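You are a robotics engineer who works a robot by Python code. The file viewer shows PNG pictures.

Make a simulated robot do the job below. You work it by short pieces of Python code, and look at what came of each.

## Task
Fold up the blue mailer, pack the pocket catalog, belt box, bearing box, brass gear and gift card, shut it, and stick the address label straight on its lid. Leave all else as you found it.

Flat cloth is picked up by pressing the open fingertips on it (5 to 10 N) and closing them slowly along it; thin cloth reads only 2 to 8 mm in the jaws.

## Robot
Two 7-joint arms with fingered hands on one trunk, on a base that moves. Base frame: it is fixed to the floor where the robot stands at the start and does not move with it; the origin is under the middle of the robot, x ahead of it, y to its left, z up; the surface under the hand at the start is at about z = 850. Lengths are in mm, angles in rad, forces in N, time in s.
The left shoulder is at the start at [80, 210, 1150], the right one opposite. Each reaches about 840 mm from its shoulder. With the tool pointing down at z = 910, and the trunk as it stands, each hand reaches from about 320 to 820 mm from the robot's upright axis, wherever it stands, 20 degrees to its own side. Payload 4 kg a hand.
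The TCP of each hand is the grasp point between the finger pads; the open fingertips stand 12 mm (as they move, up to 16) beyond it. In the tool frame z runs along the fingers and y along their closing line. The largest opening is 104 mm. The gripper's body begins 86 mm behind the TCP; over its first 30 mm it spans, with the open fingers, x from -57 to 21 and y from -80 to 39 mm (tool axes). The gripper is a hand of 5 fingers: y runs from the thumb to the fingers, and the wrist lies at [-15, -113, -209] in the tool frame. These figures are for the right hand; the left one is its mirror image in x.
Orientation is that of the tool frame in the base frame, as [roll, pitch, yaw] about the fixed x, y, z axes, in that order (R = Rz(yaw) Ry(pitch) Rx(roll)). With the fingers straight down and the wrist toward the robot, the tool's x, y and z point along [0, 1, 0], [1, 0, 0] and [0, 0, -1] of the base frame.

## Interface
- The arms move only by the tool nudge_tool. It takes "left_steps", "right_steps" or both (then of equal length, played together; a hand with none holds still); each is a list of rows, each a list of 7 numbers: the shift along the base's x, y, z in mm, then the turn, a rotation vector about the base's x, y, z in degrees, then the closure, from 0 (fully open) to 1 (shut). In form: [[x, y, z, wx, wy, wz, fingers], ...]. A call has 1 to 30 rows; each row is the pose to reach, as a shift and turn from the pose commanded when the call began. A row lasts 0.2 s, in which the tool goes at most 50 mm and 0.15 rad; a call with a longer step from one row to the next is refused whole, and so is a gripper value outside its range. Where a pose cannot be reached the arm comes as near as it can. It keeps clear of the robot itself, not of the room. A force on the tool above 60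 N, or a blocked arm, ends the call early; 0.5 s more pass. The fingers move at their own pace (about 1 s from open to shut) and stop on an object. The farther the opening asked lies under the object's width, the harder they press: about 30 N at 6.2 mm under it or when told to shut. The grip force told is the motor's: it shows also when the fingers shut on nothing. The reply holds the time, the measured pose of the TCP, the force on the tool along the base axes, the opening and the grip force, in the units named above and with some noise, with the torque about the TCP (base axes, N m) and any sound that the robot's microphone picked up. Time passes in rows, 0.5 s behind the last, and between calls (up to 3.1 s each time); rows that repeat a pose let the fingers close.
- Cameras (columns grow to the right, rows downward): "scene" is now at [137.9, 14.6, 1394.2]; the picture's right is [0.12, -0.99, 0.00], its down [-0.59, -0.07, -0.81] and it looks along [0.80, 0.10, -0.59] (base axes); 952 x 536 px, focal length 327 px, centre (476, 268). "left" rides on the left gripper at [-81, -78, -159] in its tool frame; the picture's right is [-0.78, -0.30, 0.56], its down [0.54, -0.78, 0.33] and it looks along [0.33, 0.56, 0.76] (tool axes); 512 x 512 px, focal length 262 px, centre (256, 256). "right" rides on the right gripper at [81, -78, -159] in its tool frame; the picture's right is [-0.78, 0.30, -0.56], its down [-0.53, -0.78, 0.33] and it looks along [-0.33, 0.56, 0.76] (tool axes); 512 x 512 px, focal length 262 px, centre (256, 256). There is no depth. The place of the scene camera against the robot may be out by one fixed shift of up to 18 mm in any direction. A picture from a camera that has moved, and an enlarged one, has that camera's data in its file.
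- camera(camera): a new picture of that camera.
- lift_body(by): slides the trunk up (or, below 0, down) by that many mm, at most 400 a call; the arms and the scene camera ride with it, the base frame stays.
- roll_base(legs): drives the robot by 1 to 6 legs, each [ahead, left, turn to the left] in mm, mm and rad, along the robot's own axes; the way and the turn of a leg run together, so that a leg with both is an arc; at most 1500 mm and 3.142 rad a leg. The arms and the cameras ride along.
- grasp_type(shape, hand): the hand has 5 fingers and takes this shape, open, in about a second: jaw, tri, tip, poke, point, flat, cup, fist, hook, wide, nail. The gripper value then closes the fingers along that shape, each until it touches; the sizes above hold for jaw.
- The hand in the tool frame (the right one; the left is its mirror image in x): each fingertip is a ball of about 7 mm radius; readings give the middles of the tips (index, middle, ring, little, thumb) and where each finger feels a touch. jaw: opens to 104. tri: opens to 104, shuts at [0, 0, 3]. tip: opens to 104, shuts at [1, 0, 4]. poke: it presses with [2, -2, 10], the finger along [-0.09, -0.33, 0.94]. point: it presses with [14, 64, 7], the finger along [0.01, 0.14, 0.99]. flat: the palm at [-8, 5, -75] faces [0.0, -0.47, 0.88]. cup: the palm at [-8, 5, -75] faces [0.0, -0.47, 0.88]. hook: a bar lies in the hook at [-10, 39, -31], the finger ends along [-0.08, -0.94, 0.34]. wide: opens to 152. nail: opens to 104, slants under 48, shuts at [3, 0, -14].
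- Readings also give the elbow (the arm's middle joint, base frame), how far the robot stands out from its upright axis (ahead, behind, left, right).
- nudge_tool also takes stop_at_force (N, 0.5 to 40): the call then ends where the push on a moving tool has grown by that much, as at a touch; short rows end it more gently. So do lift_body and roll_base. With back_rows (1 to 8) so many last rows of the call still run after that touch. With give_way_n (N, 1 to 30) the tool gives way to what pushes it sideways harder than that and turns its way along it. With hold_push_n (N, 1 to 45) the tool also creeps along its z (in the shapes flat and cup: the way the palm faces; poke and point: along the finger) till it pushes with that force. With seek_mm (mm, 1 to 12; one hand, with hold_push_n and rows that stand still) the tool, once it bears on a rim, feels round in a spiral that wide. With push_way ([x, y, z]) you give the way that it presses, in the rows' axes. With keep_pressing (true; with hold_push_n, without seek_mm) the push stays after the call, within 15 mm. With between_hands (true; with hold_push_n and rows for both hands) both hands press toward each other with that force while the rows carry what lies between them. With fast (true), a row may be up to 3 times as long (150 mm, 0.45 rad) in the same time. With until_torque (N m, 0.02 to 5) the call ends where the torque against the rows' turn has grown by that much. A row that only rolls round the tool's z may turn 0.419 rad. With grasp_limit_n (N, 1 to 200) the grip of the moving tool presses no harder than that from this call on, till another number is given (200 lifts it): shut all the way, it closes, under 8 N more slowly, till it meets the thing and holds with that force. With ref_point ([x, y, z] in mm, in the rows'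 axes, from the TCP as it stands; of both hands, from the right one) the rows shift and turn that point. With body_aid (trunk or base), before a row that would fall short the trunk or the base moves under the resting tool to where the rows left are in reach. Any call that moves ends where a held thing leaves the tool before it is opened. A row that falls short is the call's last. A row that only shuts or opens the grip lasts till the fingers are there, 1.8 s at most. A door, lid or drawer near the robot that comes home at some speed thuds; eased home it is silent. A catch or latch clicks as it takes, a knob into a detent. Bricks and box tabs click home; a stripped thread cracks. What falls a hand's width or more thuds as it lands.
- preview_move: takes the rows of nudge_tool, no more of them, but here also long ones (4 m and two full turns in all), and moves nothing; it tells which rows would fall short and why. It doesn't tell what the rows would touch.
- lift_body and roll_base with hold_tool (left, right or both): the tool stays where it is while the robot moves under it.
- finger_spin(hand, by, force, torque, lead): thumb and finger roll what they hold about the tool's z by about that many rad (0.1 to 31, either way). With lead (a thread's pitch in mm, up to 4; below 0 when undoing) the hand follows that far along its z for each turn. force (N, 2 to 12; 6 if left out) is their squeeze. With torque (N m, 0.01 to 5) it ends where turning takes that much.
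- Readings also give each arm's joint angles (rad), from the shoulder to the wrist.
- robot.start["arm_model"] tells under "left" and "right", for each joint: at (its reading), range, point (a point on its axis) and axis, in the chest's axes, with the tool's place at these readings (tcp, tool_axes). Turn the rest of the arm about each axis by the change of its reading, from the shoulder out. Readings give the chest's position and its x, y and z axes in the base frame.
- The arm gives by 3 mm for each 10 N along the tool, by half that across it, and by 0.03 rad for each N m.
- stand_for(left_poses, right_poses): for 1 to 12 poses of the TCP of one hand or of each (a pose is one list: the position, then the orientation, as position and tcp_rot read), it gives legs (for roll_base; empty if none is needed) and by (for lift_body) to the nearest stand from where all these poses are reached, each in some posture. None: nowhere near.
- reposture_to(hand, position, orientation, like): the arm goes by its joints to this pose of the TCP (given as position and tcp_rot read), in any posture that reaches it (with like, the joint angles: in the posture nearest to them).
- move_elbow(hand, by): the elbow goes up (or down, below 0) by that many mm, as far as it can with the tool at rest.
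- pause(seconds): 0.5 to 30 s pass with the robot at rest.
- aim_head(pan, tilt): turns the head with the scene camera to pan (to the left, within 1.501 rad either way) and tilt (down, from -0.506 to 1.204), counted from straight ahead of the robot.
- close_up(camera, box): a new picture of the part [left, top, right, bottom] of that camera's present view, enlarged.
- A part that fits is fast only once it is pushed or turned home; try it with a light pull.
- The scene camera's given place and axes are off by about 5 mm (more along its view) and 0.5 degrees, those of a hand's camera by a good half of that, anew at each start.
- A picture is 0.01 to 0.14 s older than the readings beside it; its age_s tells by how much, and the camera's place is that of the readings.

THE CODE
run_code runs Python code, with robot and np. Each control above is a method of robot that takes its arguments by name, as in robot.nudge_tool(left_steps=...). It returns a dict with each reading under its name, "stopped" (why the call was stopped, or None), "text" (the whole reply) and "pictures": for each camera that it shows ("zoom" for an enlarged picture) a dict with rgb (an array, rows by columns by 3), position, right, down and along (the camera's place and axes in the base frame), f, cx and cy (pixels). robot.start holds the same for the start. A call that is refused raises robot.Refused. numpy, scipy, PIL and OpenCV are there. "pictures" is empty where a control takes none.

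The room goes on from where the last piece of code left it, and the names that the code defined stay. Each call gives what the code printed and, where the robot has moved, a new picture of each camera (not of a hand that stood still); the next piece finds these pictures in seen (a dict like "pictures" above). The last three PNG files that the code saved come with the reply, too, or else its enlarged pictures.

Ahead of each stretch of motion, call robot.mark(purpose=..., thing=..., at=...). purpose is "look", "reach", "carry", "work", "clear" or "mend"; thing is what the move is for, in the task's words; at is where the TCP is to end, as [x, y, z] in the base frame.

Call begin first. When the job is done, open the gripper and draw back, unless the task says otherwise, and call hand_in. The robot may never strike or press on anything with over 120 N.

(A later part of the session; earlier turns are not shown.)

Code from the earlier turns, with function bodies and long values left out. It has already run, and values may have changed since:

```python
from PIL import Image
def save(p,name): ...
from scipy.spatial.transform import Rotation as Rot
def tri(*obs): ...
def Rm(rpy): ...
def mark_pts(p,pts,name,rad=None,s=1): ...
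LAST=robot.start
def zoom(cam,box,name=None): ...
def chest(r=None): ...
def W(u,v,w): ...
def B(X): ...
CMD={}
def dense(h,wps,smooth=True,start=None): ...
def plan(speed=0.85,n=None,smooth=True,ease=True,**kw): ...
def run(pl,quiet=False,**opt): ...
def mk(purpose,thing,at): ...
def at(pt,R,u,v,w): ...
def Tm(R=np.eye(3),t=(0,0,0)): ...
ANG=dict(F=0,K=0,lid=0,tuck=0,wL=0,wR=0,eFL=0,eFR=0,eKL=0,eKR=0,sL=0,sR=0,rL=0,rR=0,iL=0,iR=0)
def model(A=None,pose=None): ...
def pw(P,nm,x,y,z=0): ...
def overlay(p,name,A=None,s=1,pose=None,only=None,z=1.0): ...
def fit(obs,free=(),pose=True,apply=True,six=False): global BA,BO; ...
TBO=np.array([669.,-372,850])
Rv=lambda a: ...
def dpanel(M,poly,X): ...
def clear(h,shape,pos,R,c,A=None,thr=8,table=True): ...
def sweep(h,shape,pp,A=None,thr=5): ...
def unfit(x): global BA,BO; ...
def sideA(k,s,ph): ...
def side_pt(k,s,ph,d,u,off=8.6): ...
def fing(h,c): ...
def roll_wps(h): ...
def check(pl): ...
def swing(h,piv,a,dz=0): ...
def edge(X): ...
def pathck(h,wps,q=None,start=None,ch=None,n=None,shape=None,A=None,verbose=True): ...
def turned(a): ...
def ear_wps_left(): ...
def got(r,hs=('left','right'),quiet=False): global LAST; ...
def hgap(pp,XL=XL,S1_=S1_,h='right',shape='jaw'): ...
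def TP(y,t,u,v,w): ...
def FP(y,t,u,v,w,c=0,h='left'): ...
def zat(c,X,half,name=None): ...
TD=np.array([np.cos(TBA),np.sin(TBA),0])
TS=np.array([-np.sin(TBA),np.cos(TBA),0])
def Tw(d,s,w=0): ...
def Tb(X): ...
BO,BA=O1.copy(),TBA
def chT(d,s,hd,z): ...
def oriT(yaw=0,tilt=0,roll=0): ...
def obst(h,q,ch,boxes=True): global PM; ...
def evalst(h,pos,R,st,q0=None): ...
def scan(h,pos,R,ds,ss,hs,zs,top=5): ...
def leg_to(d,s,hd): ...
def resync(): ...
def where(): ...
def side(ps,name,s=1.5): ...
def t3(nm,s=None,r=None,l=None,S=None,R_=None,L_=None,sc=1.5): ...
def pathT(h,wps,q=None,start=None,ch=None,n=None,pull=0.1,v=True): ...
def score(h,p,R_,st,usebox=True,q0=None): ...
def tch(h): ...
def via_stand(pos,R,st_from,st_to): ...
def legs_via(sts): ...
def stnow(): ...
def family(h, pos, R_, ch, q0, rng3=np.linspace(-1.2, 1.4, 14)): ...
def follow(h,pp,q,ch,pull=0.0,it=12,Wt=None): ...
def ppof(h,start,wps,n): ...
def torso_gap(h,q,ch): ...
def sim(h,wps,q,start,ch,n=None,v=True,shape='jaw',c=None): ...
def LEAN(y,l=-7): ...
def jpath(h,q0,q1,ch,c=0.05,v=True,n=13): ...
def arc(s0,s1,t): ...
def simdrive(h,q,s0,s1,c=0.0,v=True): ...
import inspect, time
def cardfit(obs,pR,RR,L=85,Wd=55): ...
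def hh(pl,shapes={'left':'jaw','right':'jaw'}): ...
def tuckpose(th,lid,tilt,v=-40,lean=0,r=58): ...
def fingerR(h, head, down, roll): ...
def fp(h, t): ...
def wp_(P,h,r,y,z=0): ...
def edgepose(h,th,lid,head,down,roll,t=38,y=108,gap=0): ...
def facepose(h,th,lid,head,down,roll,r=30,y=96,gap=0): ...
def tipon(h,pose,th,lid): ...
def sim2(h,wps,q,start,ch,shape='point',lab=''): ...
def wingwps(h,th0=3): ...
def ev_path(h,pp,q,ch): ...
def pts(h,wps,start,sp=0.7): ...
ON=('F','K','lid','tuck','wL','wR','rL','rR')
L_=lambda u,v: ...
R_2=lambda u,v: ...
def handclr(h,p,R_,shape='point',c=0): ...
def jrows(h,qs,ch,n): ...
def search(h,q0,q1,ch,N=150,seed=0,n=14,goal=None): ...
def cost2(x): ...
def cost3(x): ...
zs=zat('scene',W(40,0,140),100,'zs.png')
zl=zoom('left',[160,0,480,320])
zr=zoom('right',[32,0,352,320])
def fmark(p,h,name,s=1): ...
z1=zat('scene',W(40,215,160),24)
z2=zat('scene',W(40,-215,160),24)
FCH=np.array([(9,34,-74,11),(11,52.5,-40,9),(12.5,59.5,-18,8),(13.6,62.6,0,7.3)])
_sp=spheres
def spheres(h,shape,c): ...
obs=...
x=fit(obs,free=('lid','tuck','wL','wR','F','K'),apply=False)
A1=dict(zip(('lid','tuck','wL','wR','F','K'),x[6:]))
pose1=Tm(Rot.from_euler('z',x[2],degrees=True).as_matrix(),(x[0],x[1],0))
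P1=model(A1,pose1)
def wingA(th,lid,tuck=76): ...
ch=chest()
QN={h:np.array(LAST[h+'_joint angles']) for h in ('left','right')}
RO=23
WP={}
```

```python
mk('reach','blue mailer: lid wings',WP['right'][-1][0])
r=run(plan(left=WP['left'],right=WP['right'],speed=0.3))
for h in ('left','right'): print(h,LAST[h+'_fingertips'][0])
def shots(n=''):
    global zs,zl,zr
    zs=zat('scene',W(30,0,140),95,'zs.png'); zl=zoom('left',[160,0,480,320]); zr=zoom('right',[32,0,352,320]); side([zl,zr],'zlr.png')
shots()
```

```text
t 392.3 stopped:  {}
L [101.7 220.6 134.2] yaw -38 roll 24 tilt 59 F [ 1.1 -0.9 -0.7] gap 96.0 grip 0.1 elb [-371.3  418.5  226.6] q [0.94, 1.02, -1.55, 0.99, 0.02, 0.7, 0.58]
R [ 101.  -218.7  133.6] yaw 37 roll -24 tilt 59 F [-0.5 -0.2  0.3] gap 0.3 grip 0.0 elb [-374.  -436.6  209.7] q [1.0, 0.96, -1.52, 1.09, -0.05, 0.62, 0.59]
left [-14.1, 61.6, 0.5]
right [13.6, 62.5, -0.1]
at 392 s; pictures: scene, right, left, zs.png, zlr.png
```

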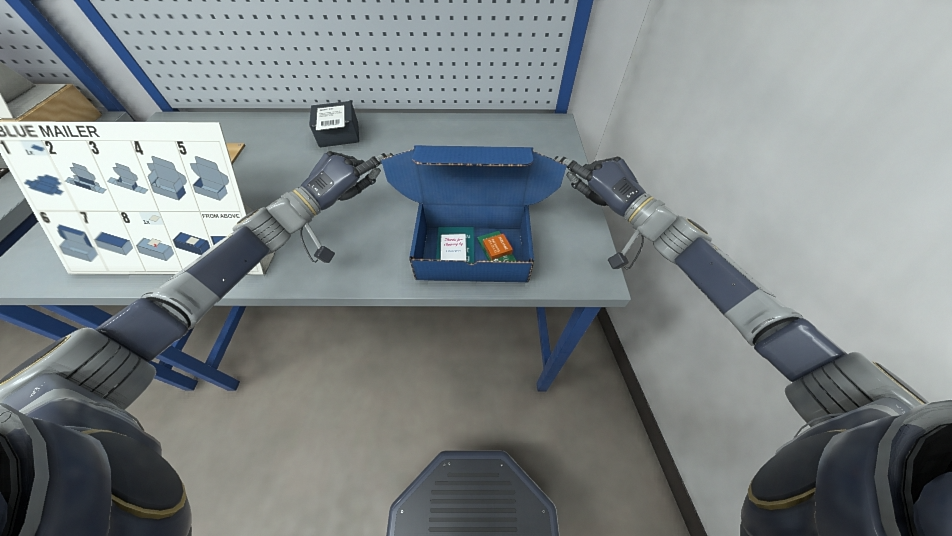

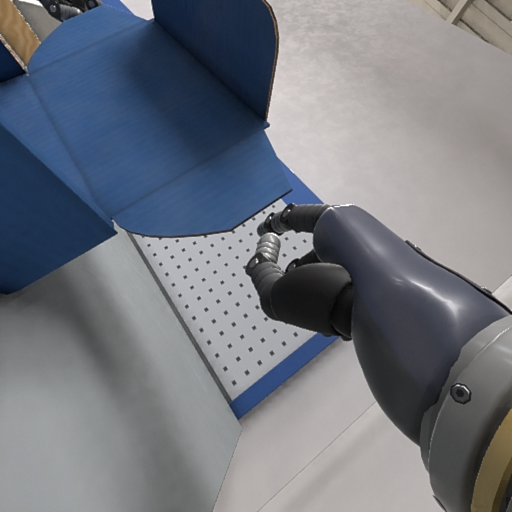

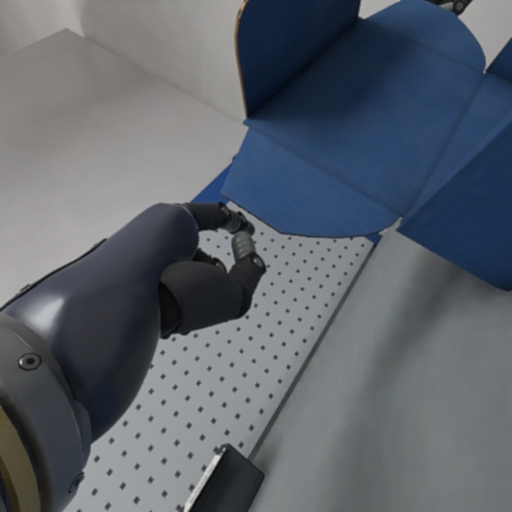

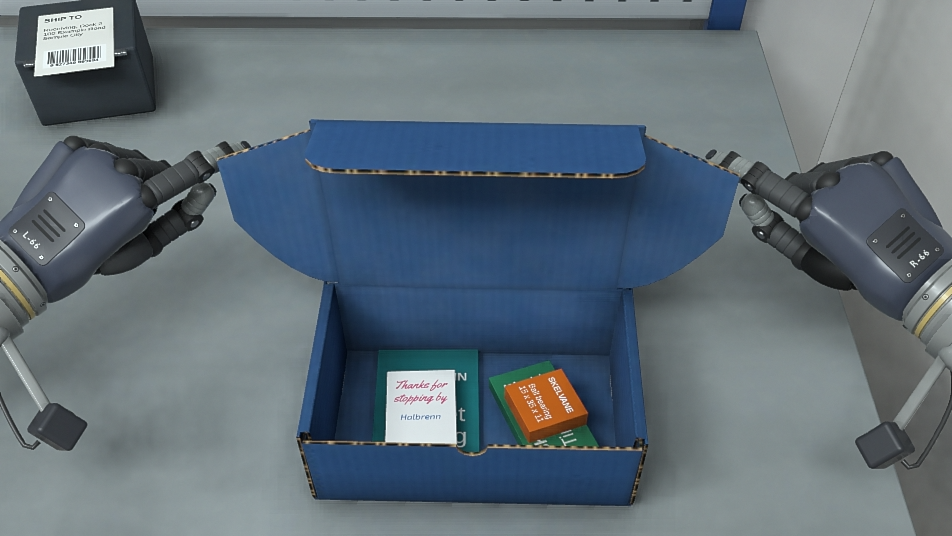

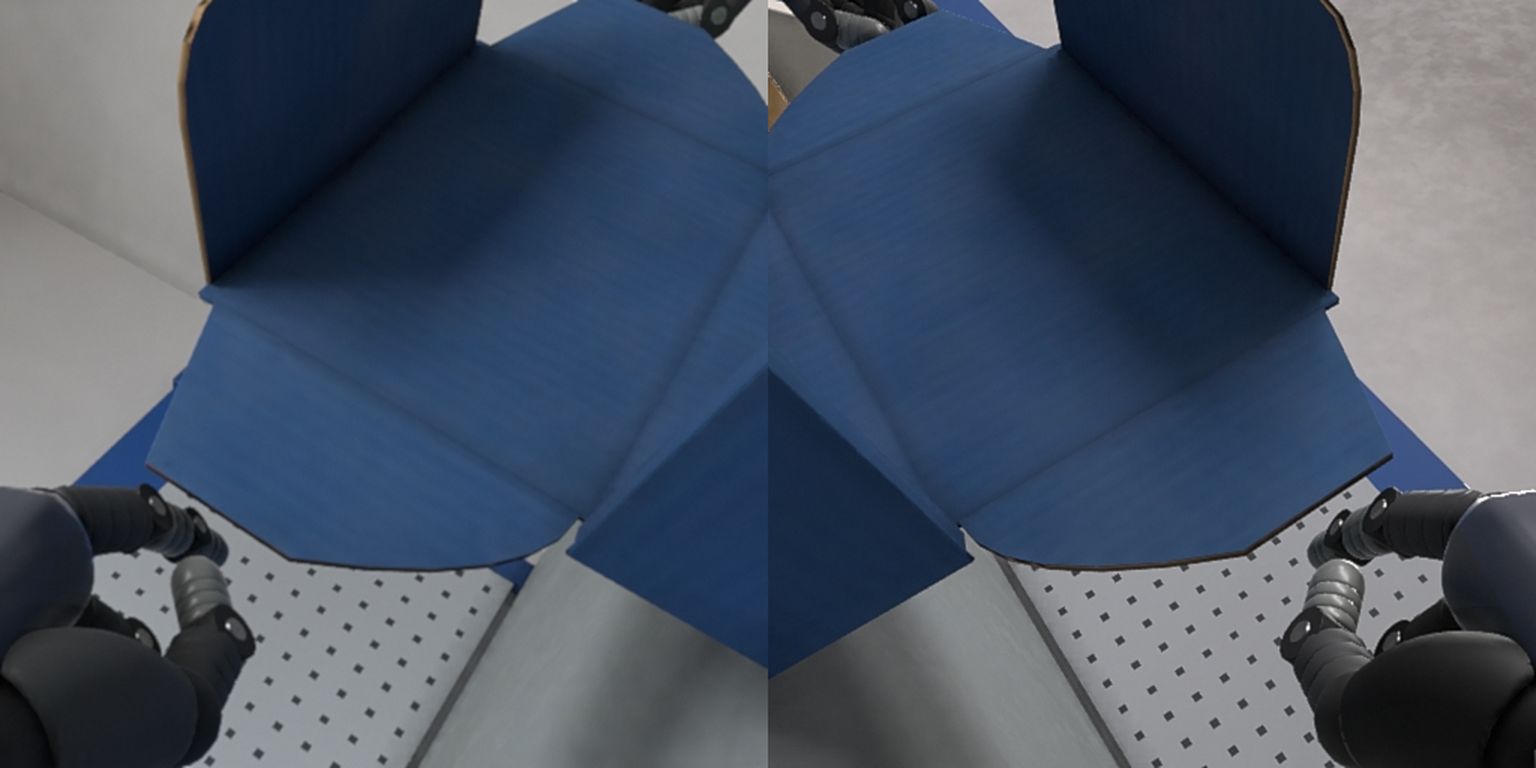

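```python
obs=[(zs,'wL',69,-119,218,160),(zs,'wL',69,-66,235,222),(zs,'wR',69,119,739,177),(zs,'wR',69,66,724,236),
 (zl,'wL',69,-119,*L_(147,464)),(zl,'wL',69,-66,*L_(295,560)),(zl,'lid',150,111.5,*L_(199,295)),(zl,'wR',69,66,*L_(702,29)),
 (zr,'wR',69,119,*R_2(1391,456)),(zr,'wR',69,66,*R_2(1248,553)),(zr,'lid',150,-111.5,*R_2(1338,300)),(zr,'wL',69,-66,*R_2(836,56))]
x=fit(obs,free=('lid','wL','wR'),apply=False,pose=False)
A1=dict(zip(('lid','wL','wR'),x[6:])); P1=model(A1)
for h in ('left','right'):
    E=wp_(P1,h,69,107); print(h,B(E),(E-np.array(LAST[h+'_position']))@Rm(LAST[h+'_tcp_rot']))
print(B(tri((zs,218,160),(zl,*L_(147,464)))[0]),B(tri((zs,235,222),(zl,*L_(295,560)))[0]),B(tri((zs,739,177),(zr,*R_2(1391,456)))[0]),B(tri((zs,724,236),(zr,*R_2(1248,553)))[0]))
```

```text
pose [-0.  0.  0.  0. -0. -0.] {'lid': 6.7, 'wL': 3.9, 'wR': 8.6} res [2.5 1.  4.  2.4 2.5 2.3 3.  5.4 0.5 2.7 1.8 2.3]
left [ 67.6 178.8 186.3] [-27.9  58.8 -37.2]
right [  62.  -178.2  185.9] [ 30.   56.9 -41.9]
[ 67.6 178.6 200.4] [ 69.  178.3 146.8] [  63.2 -175.8  199.5] [  64.2 -177.   147.7]
at 392 s; pictures: none, as the robot has not moved
```

```python
WP={h:[edgepose(h,th,l,hd,17,RO,t=t,y=107) for th,l,hd,t in ((8,6,33,39),(18,7.5,31,39),(34,7,27,39),(52,6,23,40))] for h in ('left','right')}
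for h in WP:
    print([B(w[0]+w[1]@fp(h,0)[0]).round().tolist() for w in WP[h]]); sim2(h,WP[h],np.array(LAST[h+'_joint angles']),CMD[h],chest())
    print(clear(h,'point',*WP[h][-1],0,wingA(52,6),thr=8))
mk('work','blue mailer: lid wings',WP['right'][-1][0])
r=run(plan(left=WP['left'],right=WP['right'],n=10))
for h in ('left','right'): print(h,LAST[h+'_fingertips'][0])
shots()
```

```text
[[96.0, 166.0, 175.0], [82.0, 165.0, 174.0], [66.0, 159.0, 172.0], [54.0, 146.0, 172.0]]
     l card 52 table 78 box 59 margin 0.65 torso 105 err 0.0 dqmax 0.14 sum 1.7 [1.21, 0.77, -1.62, 1.44, -0.04, 0.32, 0.39] elb [-320.  313.  169.]
[(-1, 'iPIP', 'wL'), (4, 'ttip', 'wL'), (5, 'iDIP', 'wL')]
[[96.0, -166.0, 175.0], [82.0, -165.0, 174.0], [66.0, -159.0, 172.0], [54.0, -146.0, 172.0]]
     r card 625 table 79 box 55 margin 0.60 torso 102 err 0.0 dqmax 0.13 sum 1.7 [1.27, 0.69, -1.62, 1.5, -0.14, 0.26, 0.41] elb [-337. -499.  154.]
[(-1, 'iPIP', 'wR'), (4, 'ttip', 'wR'), (5, 'iDIP', 'wR')]
t 394.7 stopped:  {}
L [ 41.1 193.3 128.6] yaw -26 roll 24 tilt 59 F [-0.2  2.5 -0.5] gap 0.2 grip 0.0 elb [-452.3  402.8  167.2] q [1.23, 0.76, -1.62, 1.45, -0.06, 0.32, 0.4]
R [  38.3 -189.4  128.6] yaw 27 roll -24 tilt 59 F [ 0.1 -2.3  0.5] gap 0.3 grip 0.0 elb [-452.5 -408.8  157.3] q [1.28, 0.69, -1.62, 1.52, -0.14, 0.26, 0.42]
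  touch left [[16.0, 154.4, 182.4], None, None, None, None]
  touch right [[10.4, -150.3, 183.0], None, None, None, None]
left [-14.5, 62.9, 0.0]
right [15.7, 63.0, 1.0]
at 395 s; pictures: scene, right, left, zs.png, zlr.png
```

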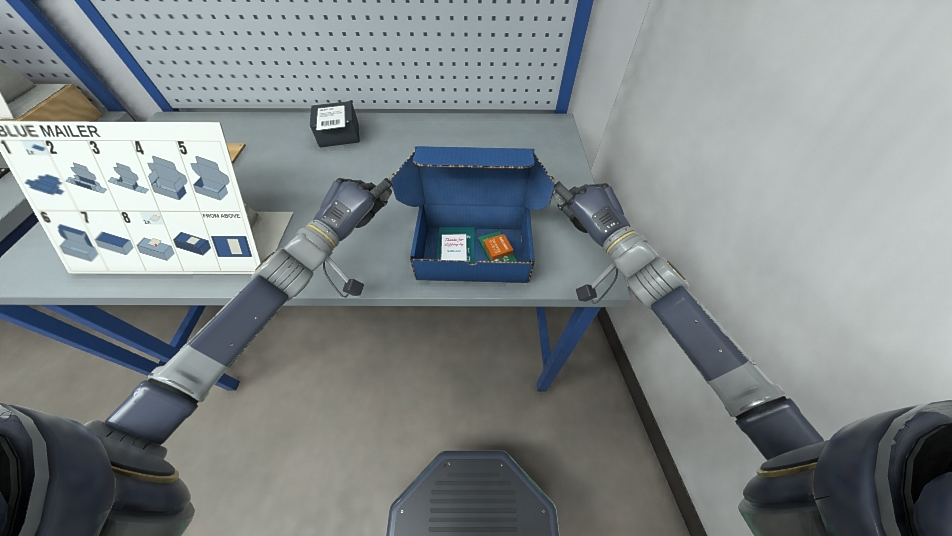

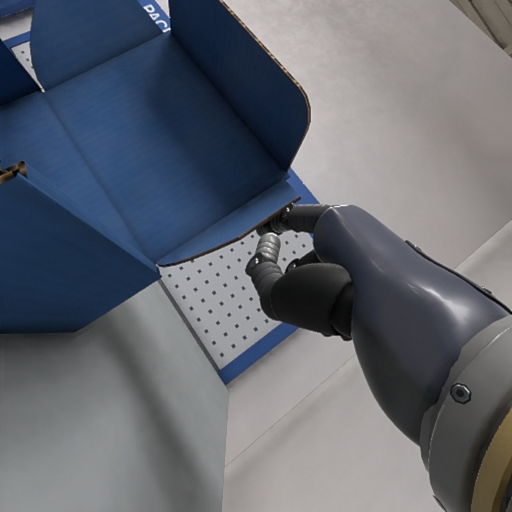

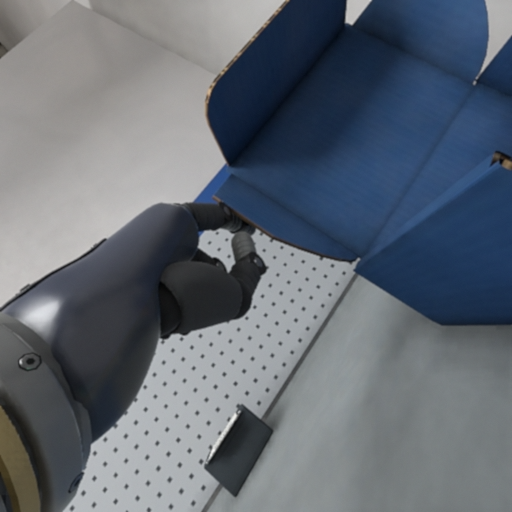

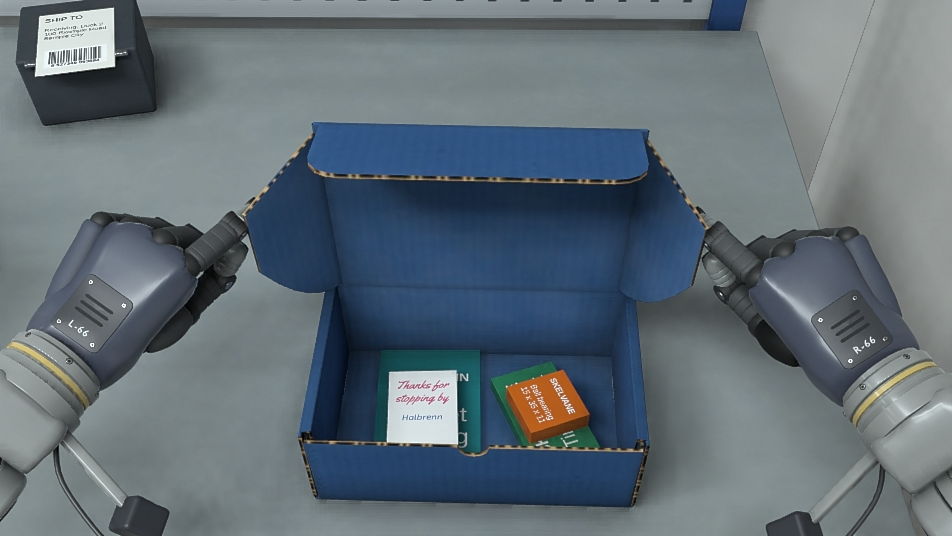

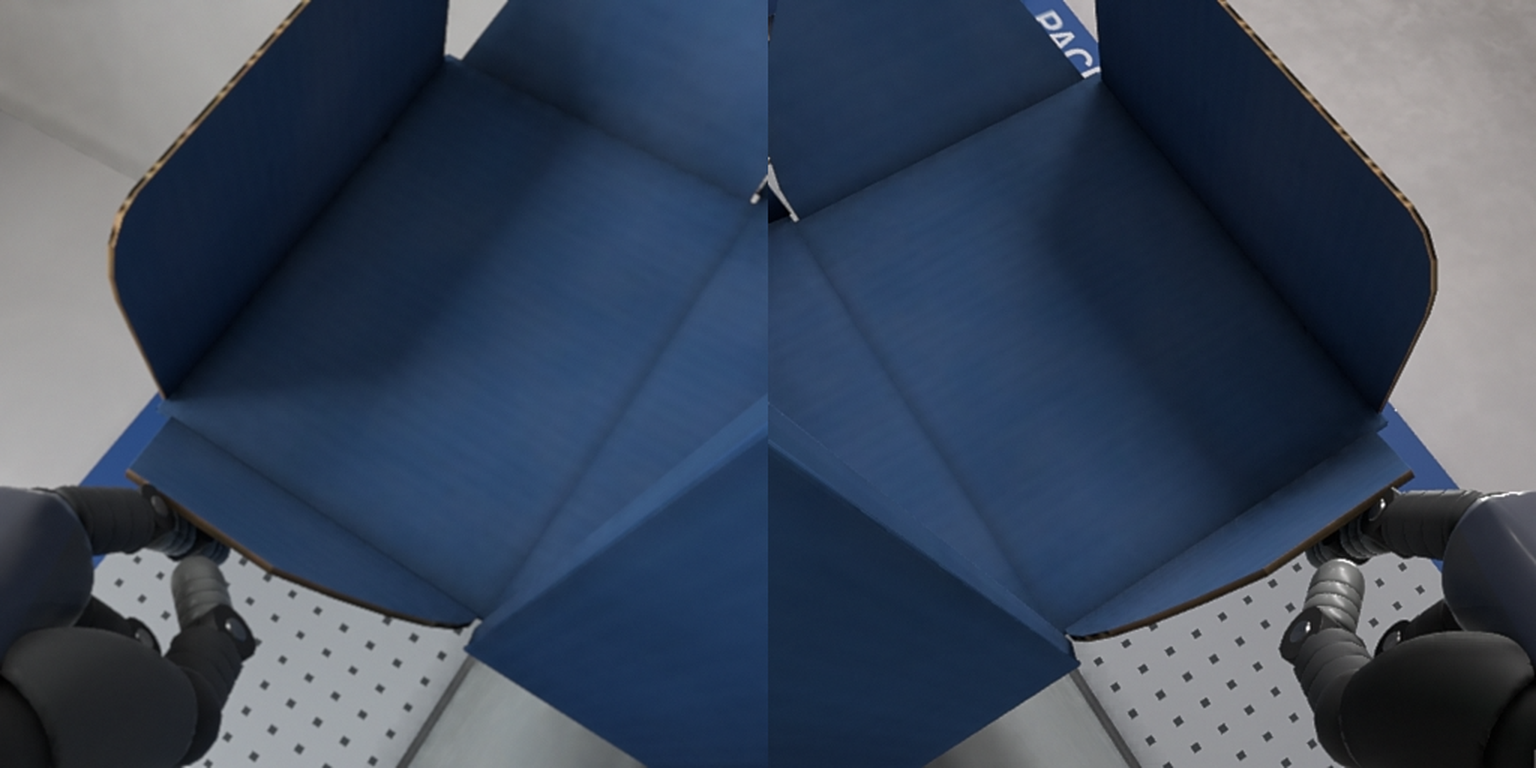

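```python
WP={h:[edgepose(h,70,6,21,17,RO,t=40,y=107),facepose(h,82,6,21,17,RO,r=31,y=95),facepose(h,96,6,21,17,RO,r=31,y=95)] for h in ('left','right')}
for h in WP:
    print([B(w[0]+w[1]@fp(h,0)[0]).round().tolist() for w in WP[h]], tipon(h,WP[h][0],70,6)); sim2(h,WP[h],np.array(LAST[h+'_joint angles']),CMD[h],chest())
    print(clear(h,'point',*WP[h][-1],0,wingA(96,6),thr=8))
mk('work','blue mailer: lid wings',WP['right'][-1][0])
r=run(plan(left=WP['left'],right=WP['right'],n=7))
for h in ('left','right'): print(h,LAST[h+'_fingertips'][0])
shots()
```

```text
[[44.0, 129.0, 171.0], [40.0, 123.0, 173.0], [38.0, 115.0, 173.0]] [ 31.  -93.   -8.7]
     l card 148 table 82 box 72 margin 0.62 torso 95 err 0.0 dqmax 0.04 sum 0.5 [1.25, 0.65, -1.63, 1.55, -0.09, 0.2, 0.33] elb [-338.  290.  146.]
[(0, 'itip', 'wL'), (6, 'iDIP', 'wL')]
[[44.0, -129.0, 171.0], [40.0, -123.0, 173.0], [38.0, -115.0, 173.0]] [31.  93.  -8.7]
     r card 590 table 84 box 72 margin 0.56 torso 92 err 0.0 dqmax 0.05 sum 0.5 [1.3, 0.58, -1.64, 1.6, -0.19, 0.15, 0.35] elb [-353. -472.  133.]
[(0, 'itip', 'wR'), (6, 'iDIP', 'wR')]
t 396.5 stopped:  {}
L [ 24.5 162.1 129.6] yaw -24 roll 24 tilt 59 F [-0.7  3.2  0.6] gap 95.9 grip 0.2 elb [-471.5  378.1  144.2] q [1.27, 0.64, -1.64, 1.56, -0.1, 0.2, 0.32]
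R [  21.9 -161.9  128.3] yaw 25 roll -24 tilt 58 F [ 0.9 -4.6 -0.2] gap 95.9 grip 0.0 elb [-467.8 -386.2  133.4] q [1.33, 0.57, -1.66, 1.62, -0.19, 0.14, 0.35]
  touch left [[42.3, 112.1, 174.2], None, None, None, None]
  touch right [[41.8, -112.7, 169.5], None, None, None, None]
left [-12.8, 61.0, 0.3]
right [12.3, 60.5, -0.3]
at 397 s; pictures: scene, right, left, zs.png, zlr.png
```

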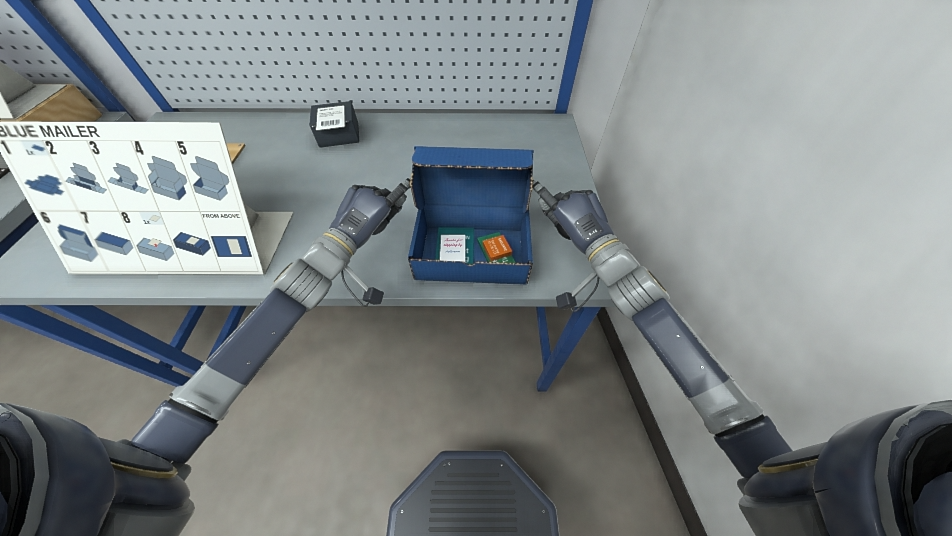

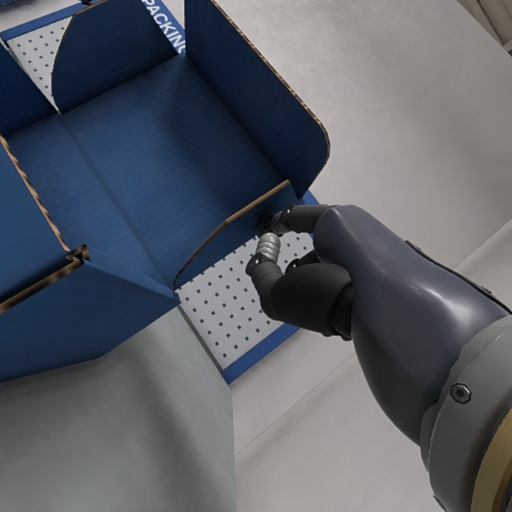

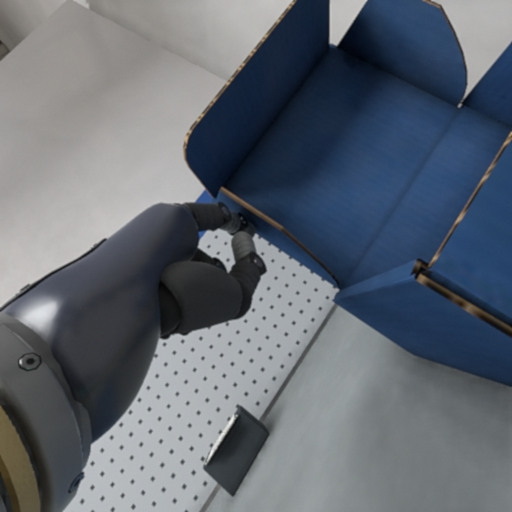

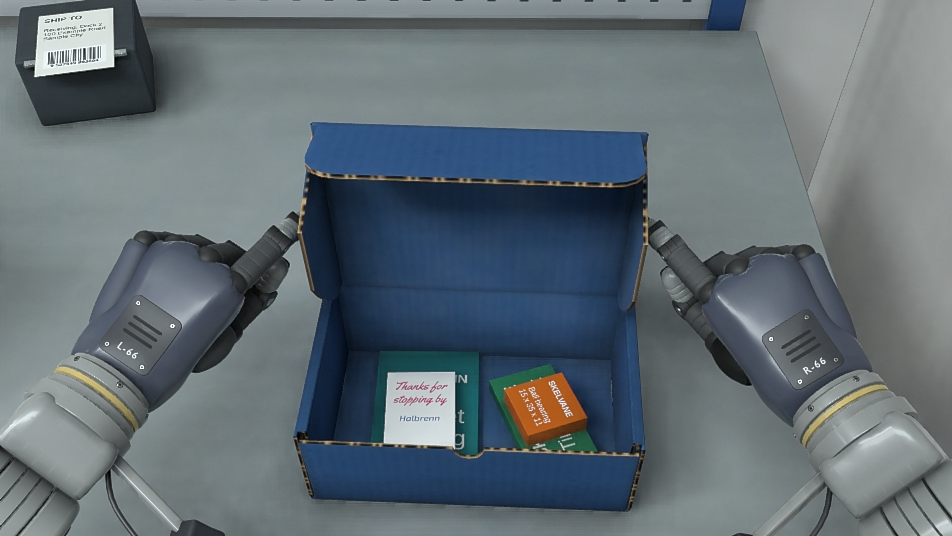

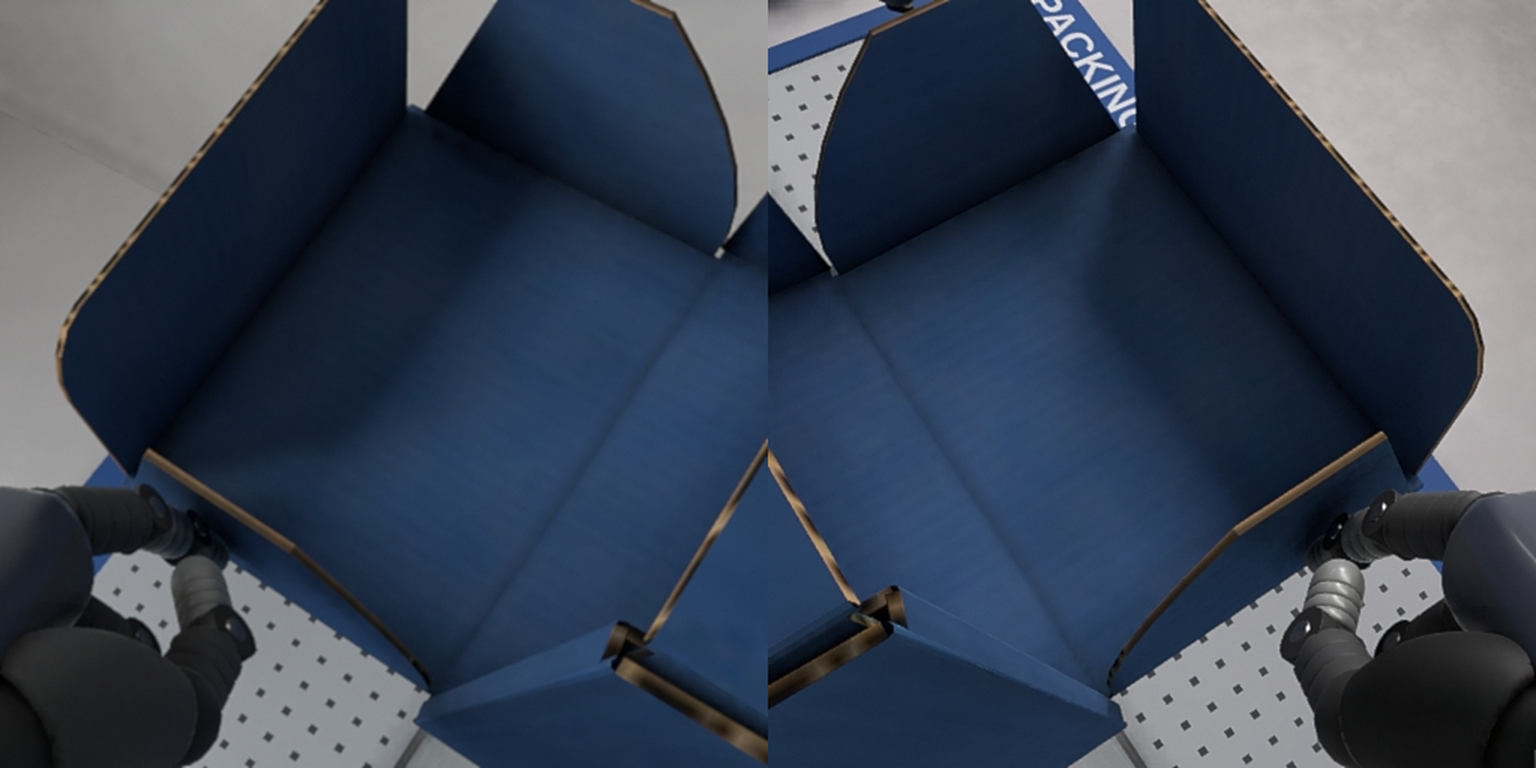

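```python
obs=[(zs,'F',0,-119,312,497),(zs,'F',77.5,-119,297,440),(zs,'F',77.5,119,642,455),(zs,'F',0,119,627,510),(zs,'lid',150,112,311,123),(zs,'lid',150,-112,648,133),(zs,'wL',69,-119,298,233),(zs,'wL',69,-66,312,291),(zs,'wR',69,119,647,245),(zs,'wR',69,66,635,302),(zs,'tuck',72,85,331,177),(zs,'tuck',72,-85,617,185),
 (zl,'wL',69,-119,*L_(148,453)),(zl,'wL',69,-66,*L_(296,550)),(zl,'wR',69,66,*L_(675,12)),(zl,'lid',3,-111,*L_(718,256)),(zl,'lid',150,-112,*L_(413,105)),(zl,'F',77.5,-119,*L_(617,665)),
 (zr,'wR',69,119,*R_2(1383,435)),(zr,'wR',69,66,*R_2(1236,531)),(zr,'wL',69,-66,*R_2(870,35)),(zr,'lid',3,111,*R_2(836,273)),(zr,'F',77.5,119,*R_2(889,625))]
ANG.update(wL=88,wR=88)
x=fit(obs,free=('lid','K','wL','wR','tuck','F'),apply=True); PM=model()
print(B(tri((zl,*L_(296,550)),(zr,*R_2(870,35)),(zs,312,291))[0]),B(tri((zl,*L_(675,12)),(zr,*R_2(1236,531)),(zs,635,302))[0]))
def tipW(h): 
    return np.array(LAST[h+'_position'])+Rm(LAST[h+'_tcp_rot'])@np.array(LAST[h+'_fingertips'][0])
for h in ('left','right'):
    M=PM['wL' if h=='left' else 'wR'][0]; print(h,B(tipW(h)),(np.linalg.inv(M)@np.r_[tipW(h),1])[:3].round(1),'cmd tip',B(CMD[h][0]+CMD[h][1]@fp(h,0)[0]))
print(B(pw(PM,'lid',0,0)))
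overlay(zs,'ov.png',only=ON)
```

```text
pose [-0.8  1.1 -1.3  0.  -0.  -0. ] {'lid': -3.7, 'K': 95.2, 'wL': 88.6, 'wR': 90.6, 'tuck': 77.1, 'F': 87.9} res [0.7 1.  1.7 2.  1.8 3.7 2.  0.7 1.6 2.5 1.1 0.9 1.4 1.4 1.2 0.8 1.8 2.2 2.3 2.1 0.  1.7 2.4]
[ -1.  110.7 143.5] [  -1.4 -108.4  144.6]
left [ 38.  119.  172.1] [ 29.5 -93.3  -8.3] cmd tip [ 36.1 115.  172.8]
right [  40.6 -119.9  170.8] [ 26.6  91.9 -10.2] cmd tip [  41.5 -115.4  172.8]
[69.8 -0.  79.7]
at 397 s; pictures: ov.png
```

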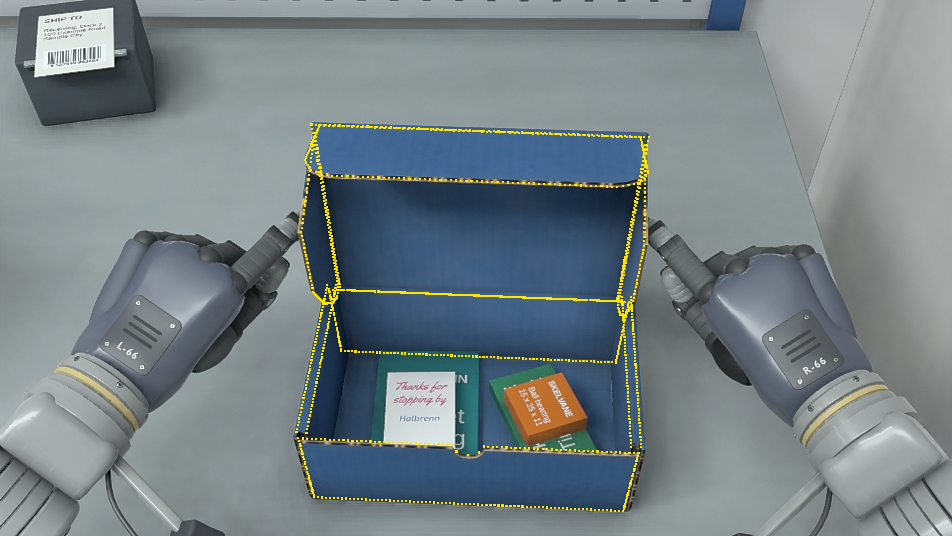

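```python
HG=np.array([74,0,81.]); T0={h:B(CMD[h][0]+CMD[h][1]@fp(h,0)[0]) for h in ('left','right')}
def dragpose(h,dl,vin,down,head=21):
    t=T0[h]-HG; a=np.radians(dl); m=1 if h=='left' else -1
    u=HG[0]+t[0]*np.cos(a)-t[2]*np.sin(a); w=HG[2]+t[0]*np.sin(a)+t[2]*np.cos(a)
    R_=fingerR(h,head,down,RO); return at(fp(h,0)[0],R_,u,T0[h][1]-m*vin,w),R_
VI={'left':2.6,'right':1.8}
WP={h:[dragpose(h,1,VI[h],17)]+[dragpose(h,dl,VI[h]+dl/40,17+dl*0.3) for dl in (7,13,19,25)] for h in ('left','right')}
WP2={h:[dragpose(h,dl,VI[h]+0.6+(dl-25)/60,17+dl*0.3) for dl in (32,39,46,53)] for h in ('left','right')}
for h in WP:
    print([B(w[0]+w[1]@fp(h,0)[0]).round().tolist() for w in WP[h]+WP2[h]]); sim2(h,WP[h]+WP2[h],np.array(LAST[h+'_joint angles']),CMD[h],chest())
    for w,dl in zip(WP[h]+WP2[h],(1,7,13,19,25,32,39,46,53)): print('  ',[c for c in clear(h,'point',*w,0,{'wL':94,'wR':94,'K':92,'lid':1+dl},thr=12) if c[1] not in('itip','iDIP','iPIP')],end='')
    print()
mk('work','blue mailer: lid',WP2['right'][-1][0])
r=run(plan(left=WP['left'],right=WP['right'],n=8))
for h in ('left','right'): print(h,LAST[h+'_fingertips'][0],B(tipW(h)))
shots()
```

```text
[[35.0, 112.0, 172.0], [25.0, 112.0, 168.0], [16.0, 112.0, 162.0], [8.0, 112.0, 155.0], [1.0, 112.0, 148.0], [-7.0, 112.0, 139.0], [-13.0, 112.0, 129.0], [-18.0, 111.0, 118.0], [-22.0, 111.0, 106.0]]
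Traceback (most recent call last):
  File "code226", line 10, in <module>
    print([B(w[0]+w[1]@fp(h,0)[0]).round().tolist() for w in WP[h]+WP2[h]]); sim2(h,WP[h]+WP2[h],np.array(LAST[h+'_joint angles']),CMD[h],chest())
                                                                             ~~~~^^^^^^^^^^^^^^^^^^^^^^^^^^^^^^^^^^^^^^^^^^^^^^^^^^^^^^^^^^^^^^^^^
  File "code200", line 3, in sim2
    o=np.array([obst(h,q_,ch)+(np.minimum(q_-lo,hi-q_).min(),torso_gap(h,q_,ch)) for q_ in Q])
                ~~~~^^^^^^^^^
  File "code121", line 9, in obst
    dc=(dcard(X)-rr).min(); T=Tb(X); dt=(np.hypot(np.minimum(T[:,0],0),np.maximum(T[:,2],0))-rr).min()
                              ~~^^^
  File "code117", line 3, in Tb
    def Tb(X): X=np.array(X,float)-T0; return np.round(np.stack([X@TD,X@TS,X[...,2]],-1),1)
                 ~~~~~~~~~~~~~~~~~^~~
TypeError: unsupported operand type(s) for -: 'float' and 'dict'
at 397 s; pictures: none, as the robot has not moved
```

```python
TP0=T0
x0,y0,h0=LAST['robot x, y, heading']
T0=np.array([x0,y0,850.])+457.1*np.array(TD)+96.4*np.array(TS); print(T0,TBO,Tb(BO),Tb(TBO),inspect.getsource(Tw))
def dragpose(h,dl,vin,down,head=21):
    t=TP0[h]-HG; a=np.radians(dl); m=1 if h=='left' else -1
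    u=HG[0]+t[0]*np.cos(a)-t[2]*np.sin(a); w=HG[2]+t[0]*np.sin(a)+t[2]*np.cos(a)
    R_=fingerR(h,head,down,RO); return at(fp(h,0)[0],R_,u,TP0[h][1]-m*vin,w),R_
for h in WP:
    print([B(w[0]+w[1]@fp(h,0)[0]).round().tolist() for w in WP[h]+WP2[h]]); sim2(h,WP[h]+WP2[h],np.array(LAST[h+'_joint angles']),CMD[h],chest())
    for w,dl in zip(WP[h]+WP2[h],(1,7,13,19,25,32,39,46,53)): print('  ',[c for c in clear(h,'point',*w,0,{'wL':94,'wR':94,'K':92,'lid':1+dl},thr=12) if c[1] not in('itip','iDIP','iPIP')],end='')
    print()
```

```text
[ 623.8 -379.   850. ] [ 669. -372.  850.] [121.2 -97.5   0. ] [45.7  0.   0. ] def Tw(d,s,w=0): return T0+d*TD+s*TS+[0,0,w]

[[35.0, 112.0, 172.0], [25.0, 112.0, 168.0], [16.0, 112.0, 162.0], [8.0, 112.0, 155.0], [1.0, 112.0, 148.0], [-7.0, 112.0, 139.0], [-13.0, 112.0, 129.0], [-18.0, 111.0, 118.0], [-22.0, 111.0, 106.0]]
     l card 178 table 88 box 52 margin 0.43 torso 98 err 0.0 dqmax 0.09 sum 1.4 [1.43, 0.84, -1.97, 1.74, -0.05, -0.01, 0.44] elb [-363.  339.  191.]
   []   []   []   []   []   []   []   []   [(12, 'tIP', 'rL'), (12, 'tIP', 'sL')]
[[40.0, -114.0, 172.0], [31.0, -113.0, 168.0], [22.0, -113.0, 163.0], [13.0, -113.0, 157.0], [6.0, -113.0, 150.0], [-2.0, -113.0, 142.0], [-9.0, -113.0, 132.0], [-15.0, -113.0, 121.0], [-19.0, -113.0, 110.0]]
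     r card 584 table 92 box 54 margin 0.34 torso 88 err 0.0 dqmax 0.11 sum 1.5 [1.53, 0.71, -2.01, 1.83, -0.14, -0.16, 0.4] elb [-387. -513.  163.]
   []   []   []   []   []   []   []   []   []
at 397 s; pictures: none, as the robot has not moved
```

```python
def dragpose(h,dl,vin,down,head=21,roll=23):
    t=TP0[h]-HG; a=np.radians(dl); m=1 if h=='left' else -1
    u=HG[0]+t[0]*np.cos(a)-t[2]*np.sin(a); w=HG[2]+t[0]*np.sin(a)+t[2]*np.cos(a)
    R_=fingerR(h,head,down,roll); return at(fp(h,0)[0],R_,u,TP0[h][1]-m*vin,w),R_
DL=(1,7,13,19,25,32,39,46,53)
def dragwps(h,hd,dn,ro):
    return [dragpose(h,dl,VI[h]+dl/50,17+(dn-17)*dl/53,21+(hd-21)*dl/53,23+(ro-23)*min(1,dl/25)) for dl in DL]
for hd,dn,ro in ((28,33,5),(32,33,5),(32,30,10),(35,33,0),(30,28,12)):
  print(hd,dn,ro)
  for h in ('left','right'):
    w_=dragwps(h,hd,dn,ro); sim2(h,w_,np.array(LAST[h+'_joint angles']),CMD[h],chest())
    Q=np.array(follow(h,pts(h,w_,CMD[h]),np.array(LAST[h+'_joint angles']),chest())); print('      q6 min',Q[:,5].min().round(2),end=' ')
    for w,dl in zip(w_,DL): print([c for c in clear(h,'point',*w,0,{'wL':94,'wR':94,'K':92,'lid':1+dl},thr=9) if c[1] not in('itip','iDIP','iPIP')][:2],end='')
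    print()
```

```text
28 33 5
     l card 179 table 87 box 49 margin 0.39 torso 98 err 0.0 dqmax 0.07 sum 1.6 [1.46, 0.8, -1.98, 1.72, 0.07, 0.01, 0.54] elb [-369.  332.  183.]
      q6 min 0.01 [][][][][][][][][(5, 'tIP', 'rL'), (5, 'tIP', 'sL')]
     r card 576 table 92 box 51 margin 0.26 torso 85 err 0.0 dqmax 0.07 sum 1.8 [1.58, 0.66, -2.03, 1.81, -0.03, -0.12, 0.5] elb [-397. -500.  152.]
      q6 min -0.12 [][][][][][][][][(9, 'tIP', 'rR'), (9, 'tIP', 'sR')]
32 33 5
     l card 178 table 87 box 52 margin 0.43 torso 98 err 0.0 dqmax 0.10 sum 1.6 [1.4, 0.89, -1.98, 1.67, 0.09, 0.1, 0.6] elb [-352.  348.  204.]
      q6 min 0.09 [][][][][][][][][(9, 'tIP', 'rL'), (9, 'tIP', 'sL')]
     r card 583 table 92 box 54 margin 0.32 torso 88 err 0.0 dqmax 0.10 sum 1.7 [1.5, 0.76, -2.0, 1.77, 0.01, -0.04, 0.55] elb [-381. -523.  173.]
      q6 min -0.04 [][][][][][][][][]
32 30 10
     l card 178 table 83 box 52 margin 0.45 torso 98 err 0.0 dqmax 0.07 sum 1.4 [1.39, 0.87, -1.97, 1.61, 0.03, 0.21, 0.56] elb [-353.  344.  198.]
      q6 min 0.17 [][][][][][][][][]
     r card 584 table 88 box 54 margin 0.34 torso 88 err 0.0 dqmax 0.08 sum 1.5 [1.5, 0.75, -2.0, 1.72, -0.05, 0.07, 0.52] elb [-381. -522.  171.]
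      q6 min 0.05 [][][][][][][][][]
35 33 0
     l card 178 table 86 box 52 margin 0.43 torso 98 err 0.0 dqmax 0.11 sum 1.8 [1.38, 0.91, -1.99, 1.65, 0.14, 0.13, 0.65] elb [-348.  352.  209.]
      q6 min 0.08 [][][][][][][][][(8, 'tIP', 'rL'), (8, 'tIP', 'sL')]
     r card 581 table 90 box 54 margin 0.31 torso 88 err 0.0 dqmax 0.11 sum 1.9 [1.49, 0.78, -2.0, 1.76, 0.06, -0.02, 0.6] elb [-377. -528.  177.]
      q6 min -0.04 [][][][][][][][][]
30 28 12
     l card 178 table 80 box 50 margin 0.43 torso 98 err 0.0 dqmax 0.08 sum 1.2 [1.43, 0.81, -1.96, 1.6, -0.0, 0.23, 0.51] elb [-363.  333.  184.]
      q6 min 0.19 [][][][][][][][][]
     r card 584 table 84 box 52 margin 0.31 torso 88 err 0.0 dqmax 0.10 sum 1.3 [1.55, 0.69, -2.0, 1.71, -0.09, 0.1, 0.48] elb [-391. -507.  158.]
      q6 min 0.07 [][][][][][][][][]
at 397 s; pictures: none, as the robot has not moved
```

```python
DW={h:dragwps(h,31,28,10) for h in ('left','right')}
mk('work','blue mailer: lid',DW['right'][-1][0])
r=run(plan(left=DW['left'][:5],right=DW['right'][:5],n=8))
for h in ('left','right'): print(h,LAST[h+'_fingertips'][0],B(tipW(h)))
shots()
```

```text
t 399.1 stopped:  {}
L [-23.1 150.1 101.5] yaw -27 roll 12 tilt 54 F [-0.   1.8 -0.7] gap 0.0 grip 0.1 elb [-508.   380.3  155.1] q [1.44, 0.69, -1.86, 1.65, -0.01, 0.17, 0.46]
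R [ -18.8 -150.8  105. ] yaw 26 roll -12 tilt 54 F [ 1.3 -1.   0.3] gap 95.9 grip 0.2 elb [-497.3 -396.2  130. ] q [1.57, 0.54, -1.91, 1.73, -0.12, 0.07, 0.42]
  touch left [[2.8, 104.7, 148.7], None, None, None, None]
  touch right [[7.4, -105.2, 152.8], None, None, None, None]
left [-14.8, 62.7, 0.4] [ -0.9 111.5 148. ]
right [13.9, 63.1, 0.2] [   4.  -113.1  152.2]
at 399 s; pictures: scene, right, left, zs.png, zlr.png
```

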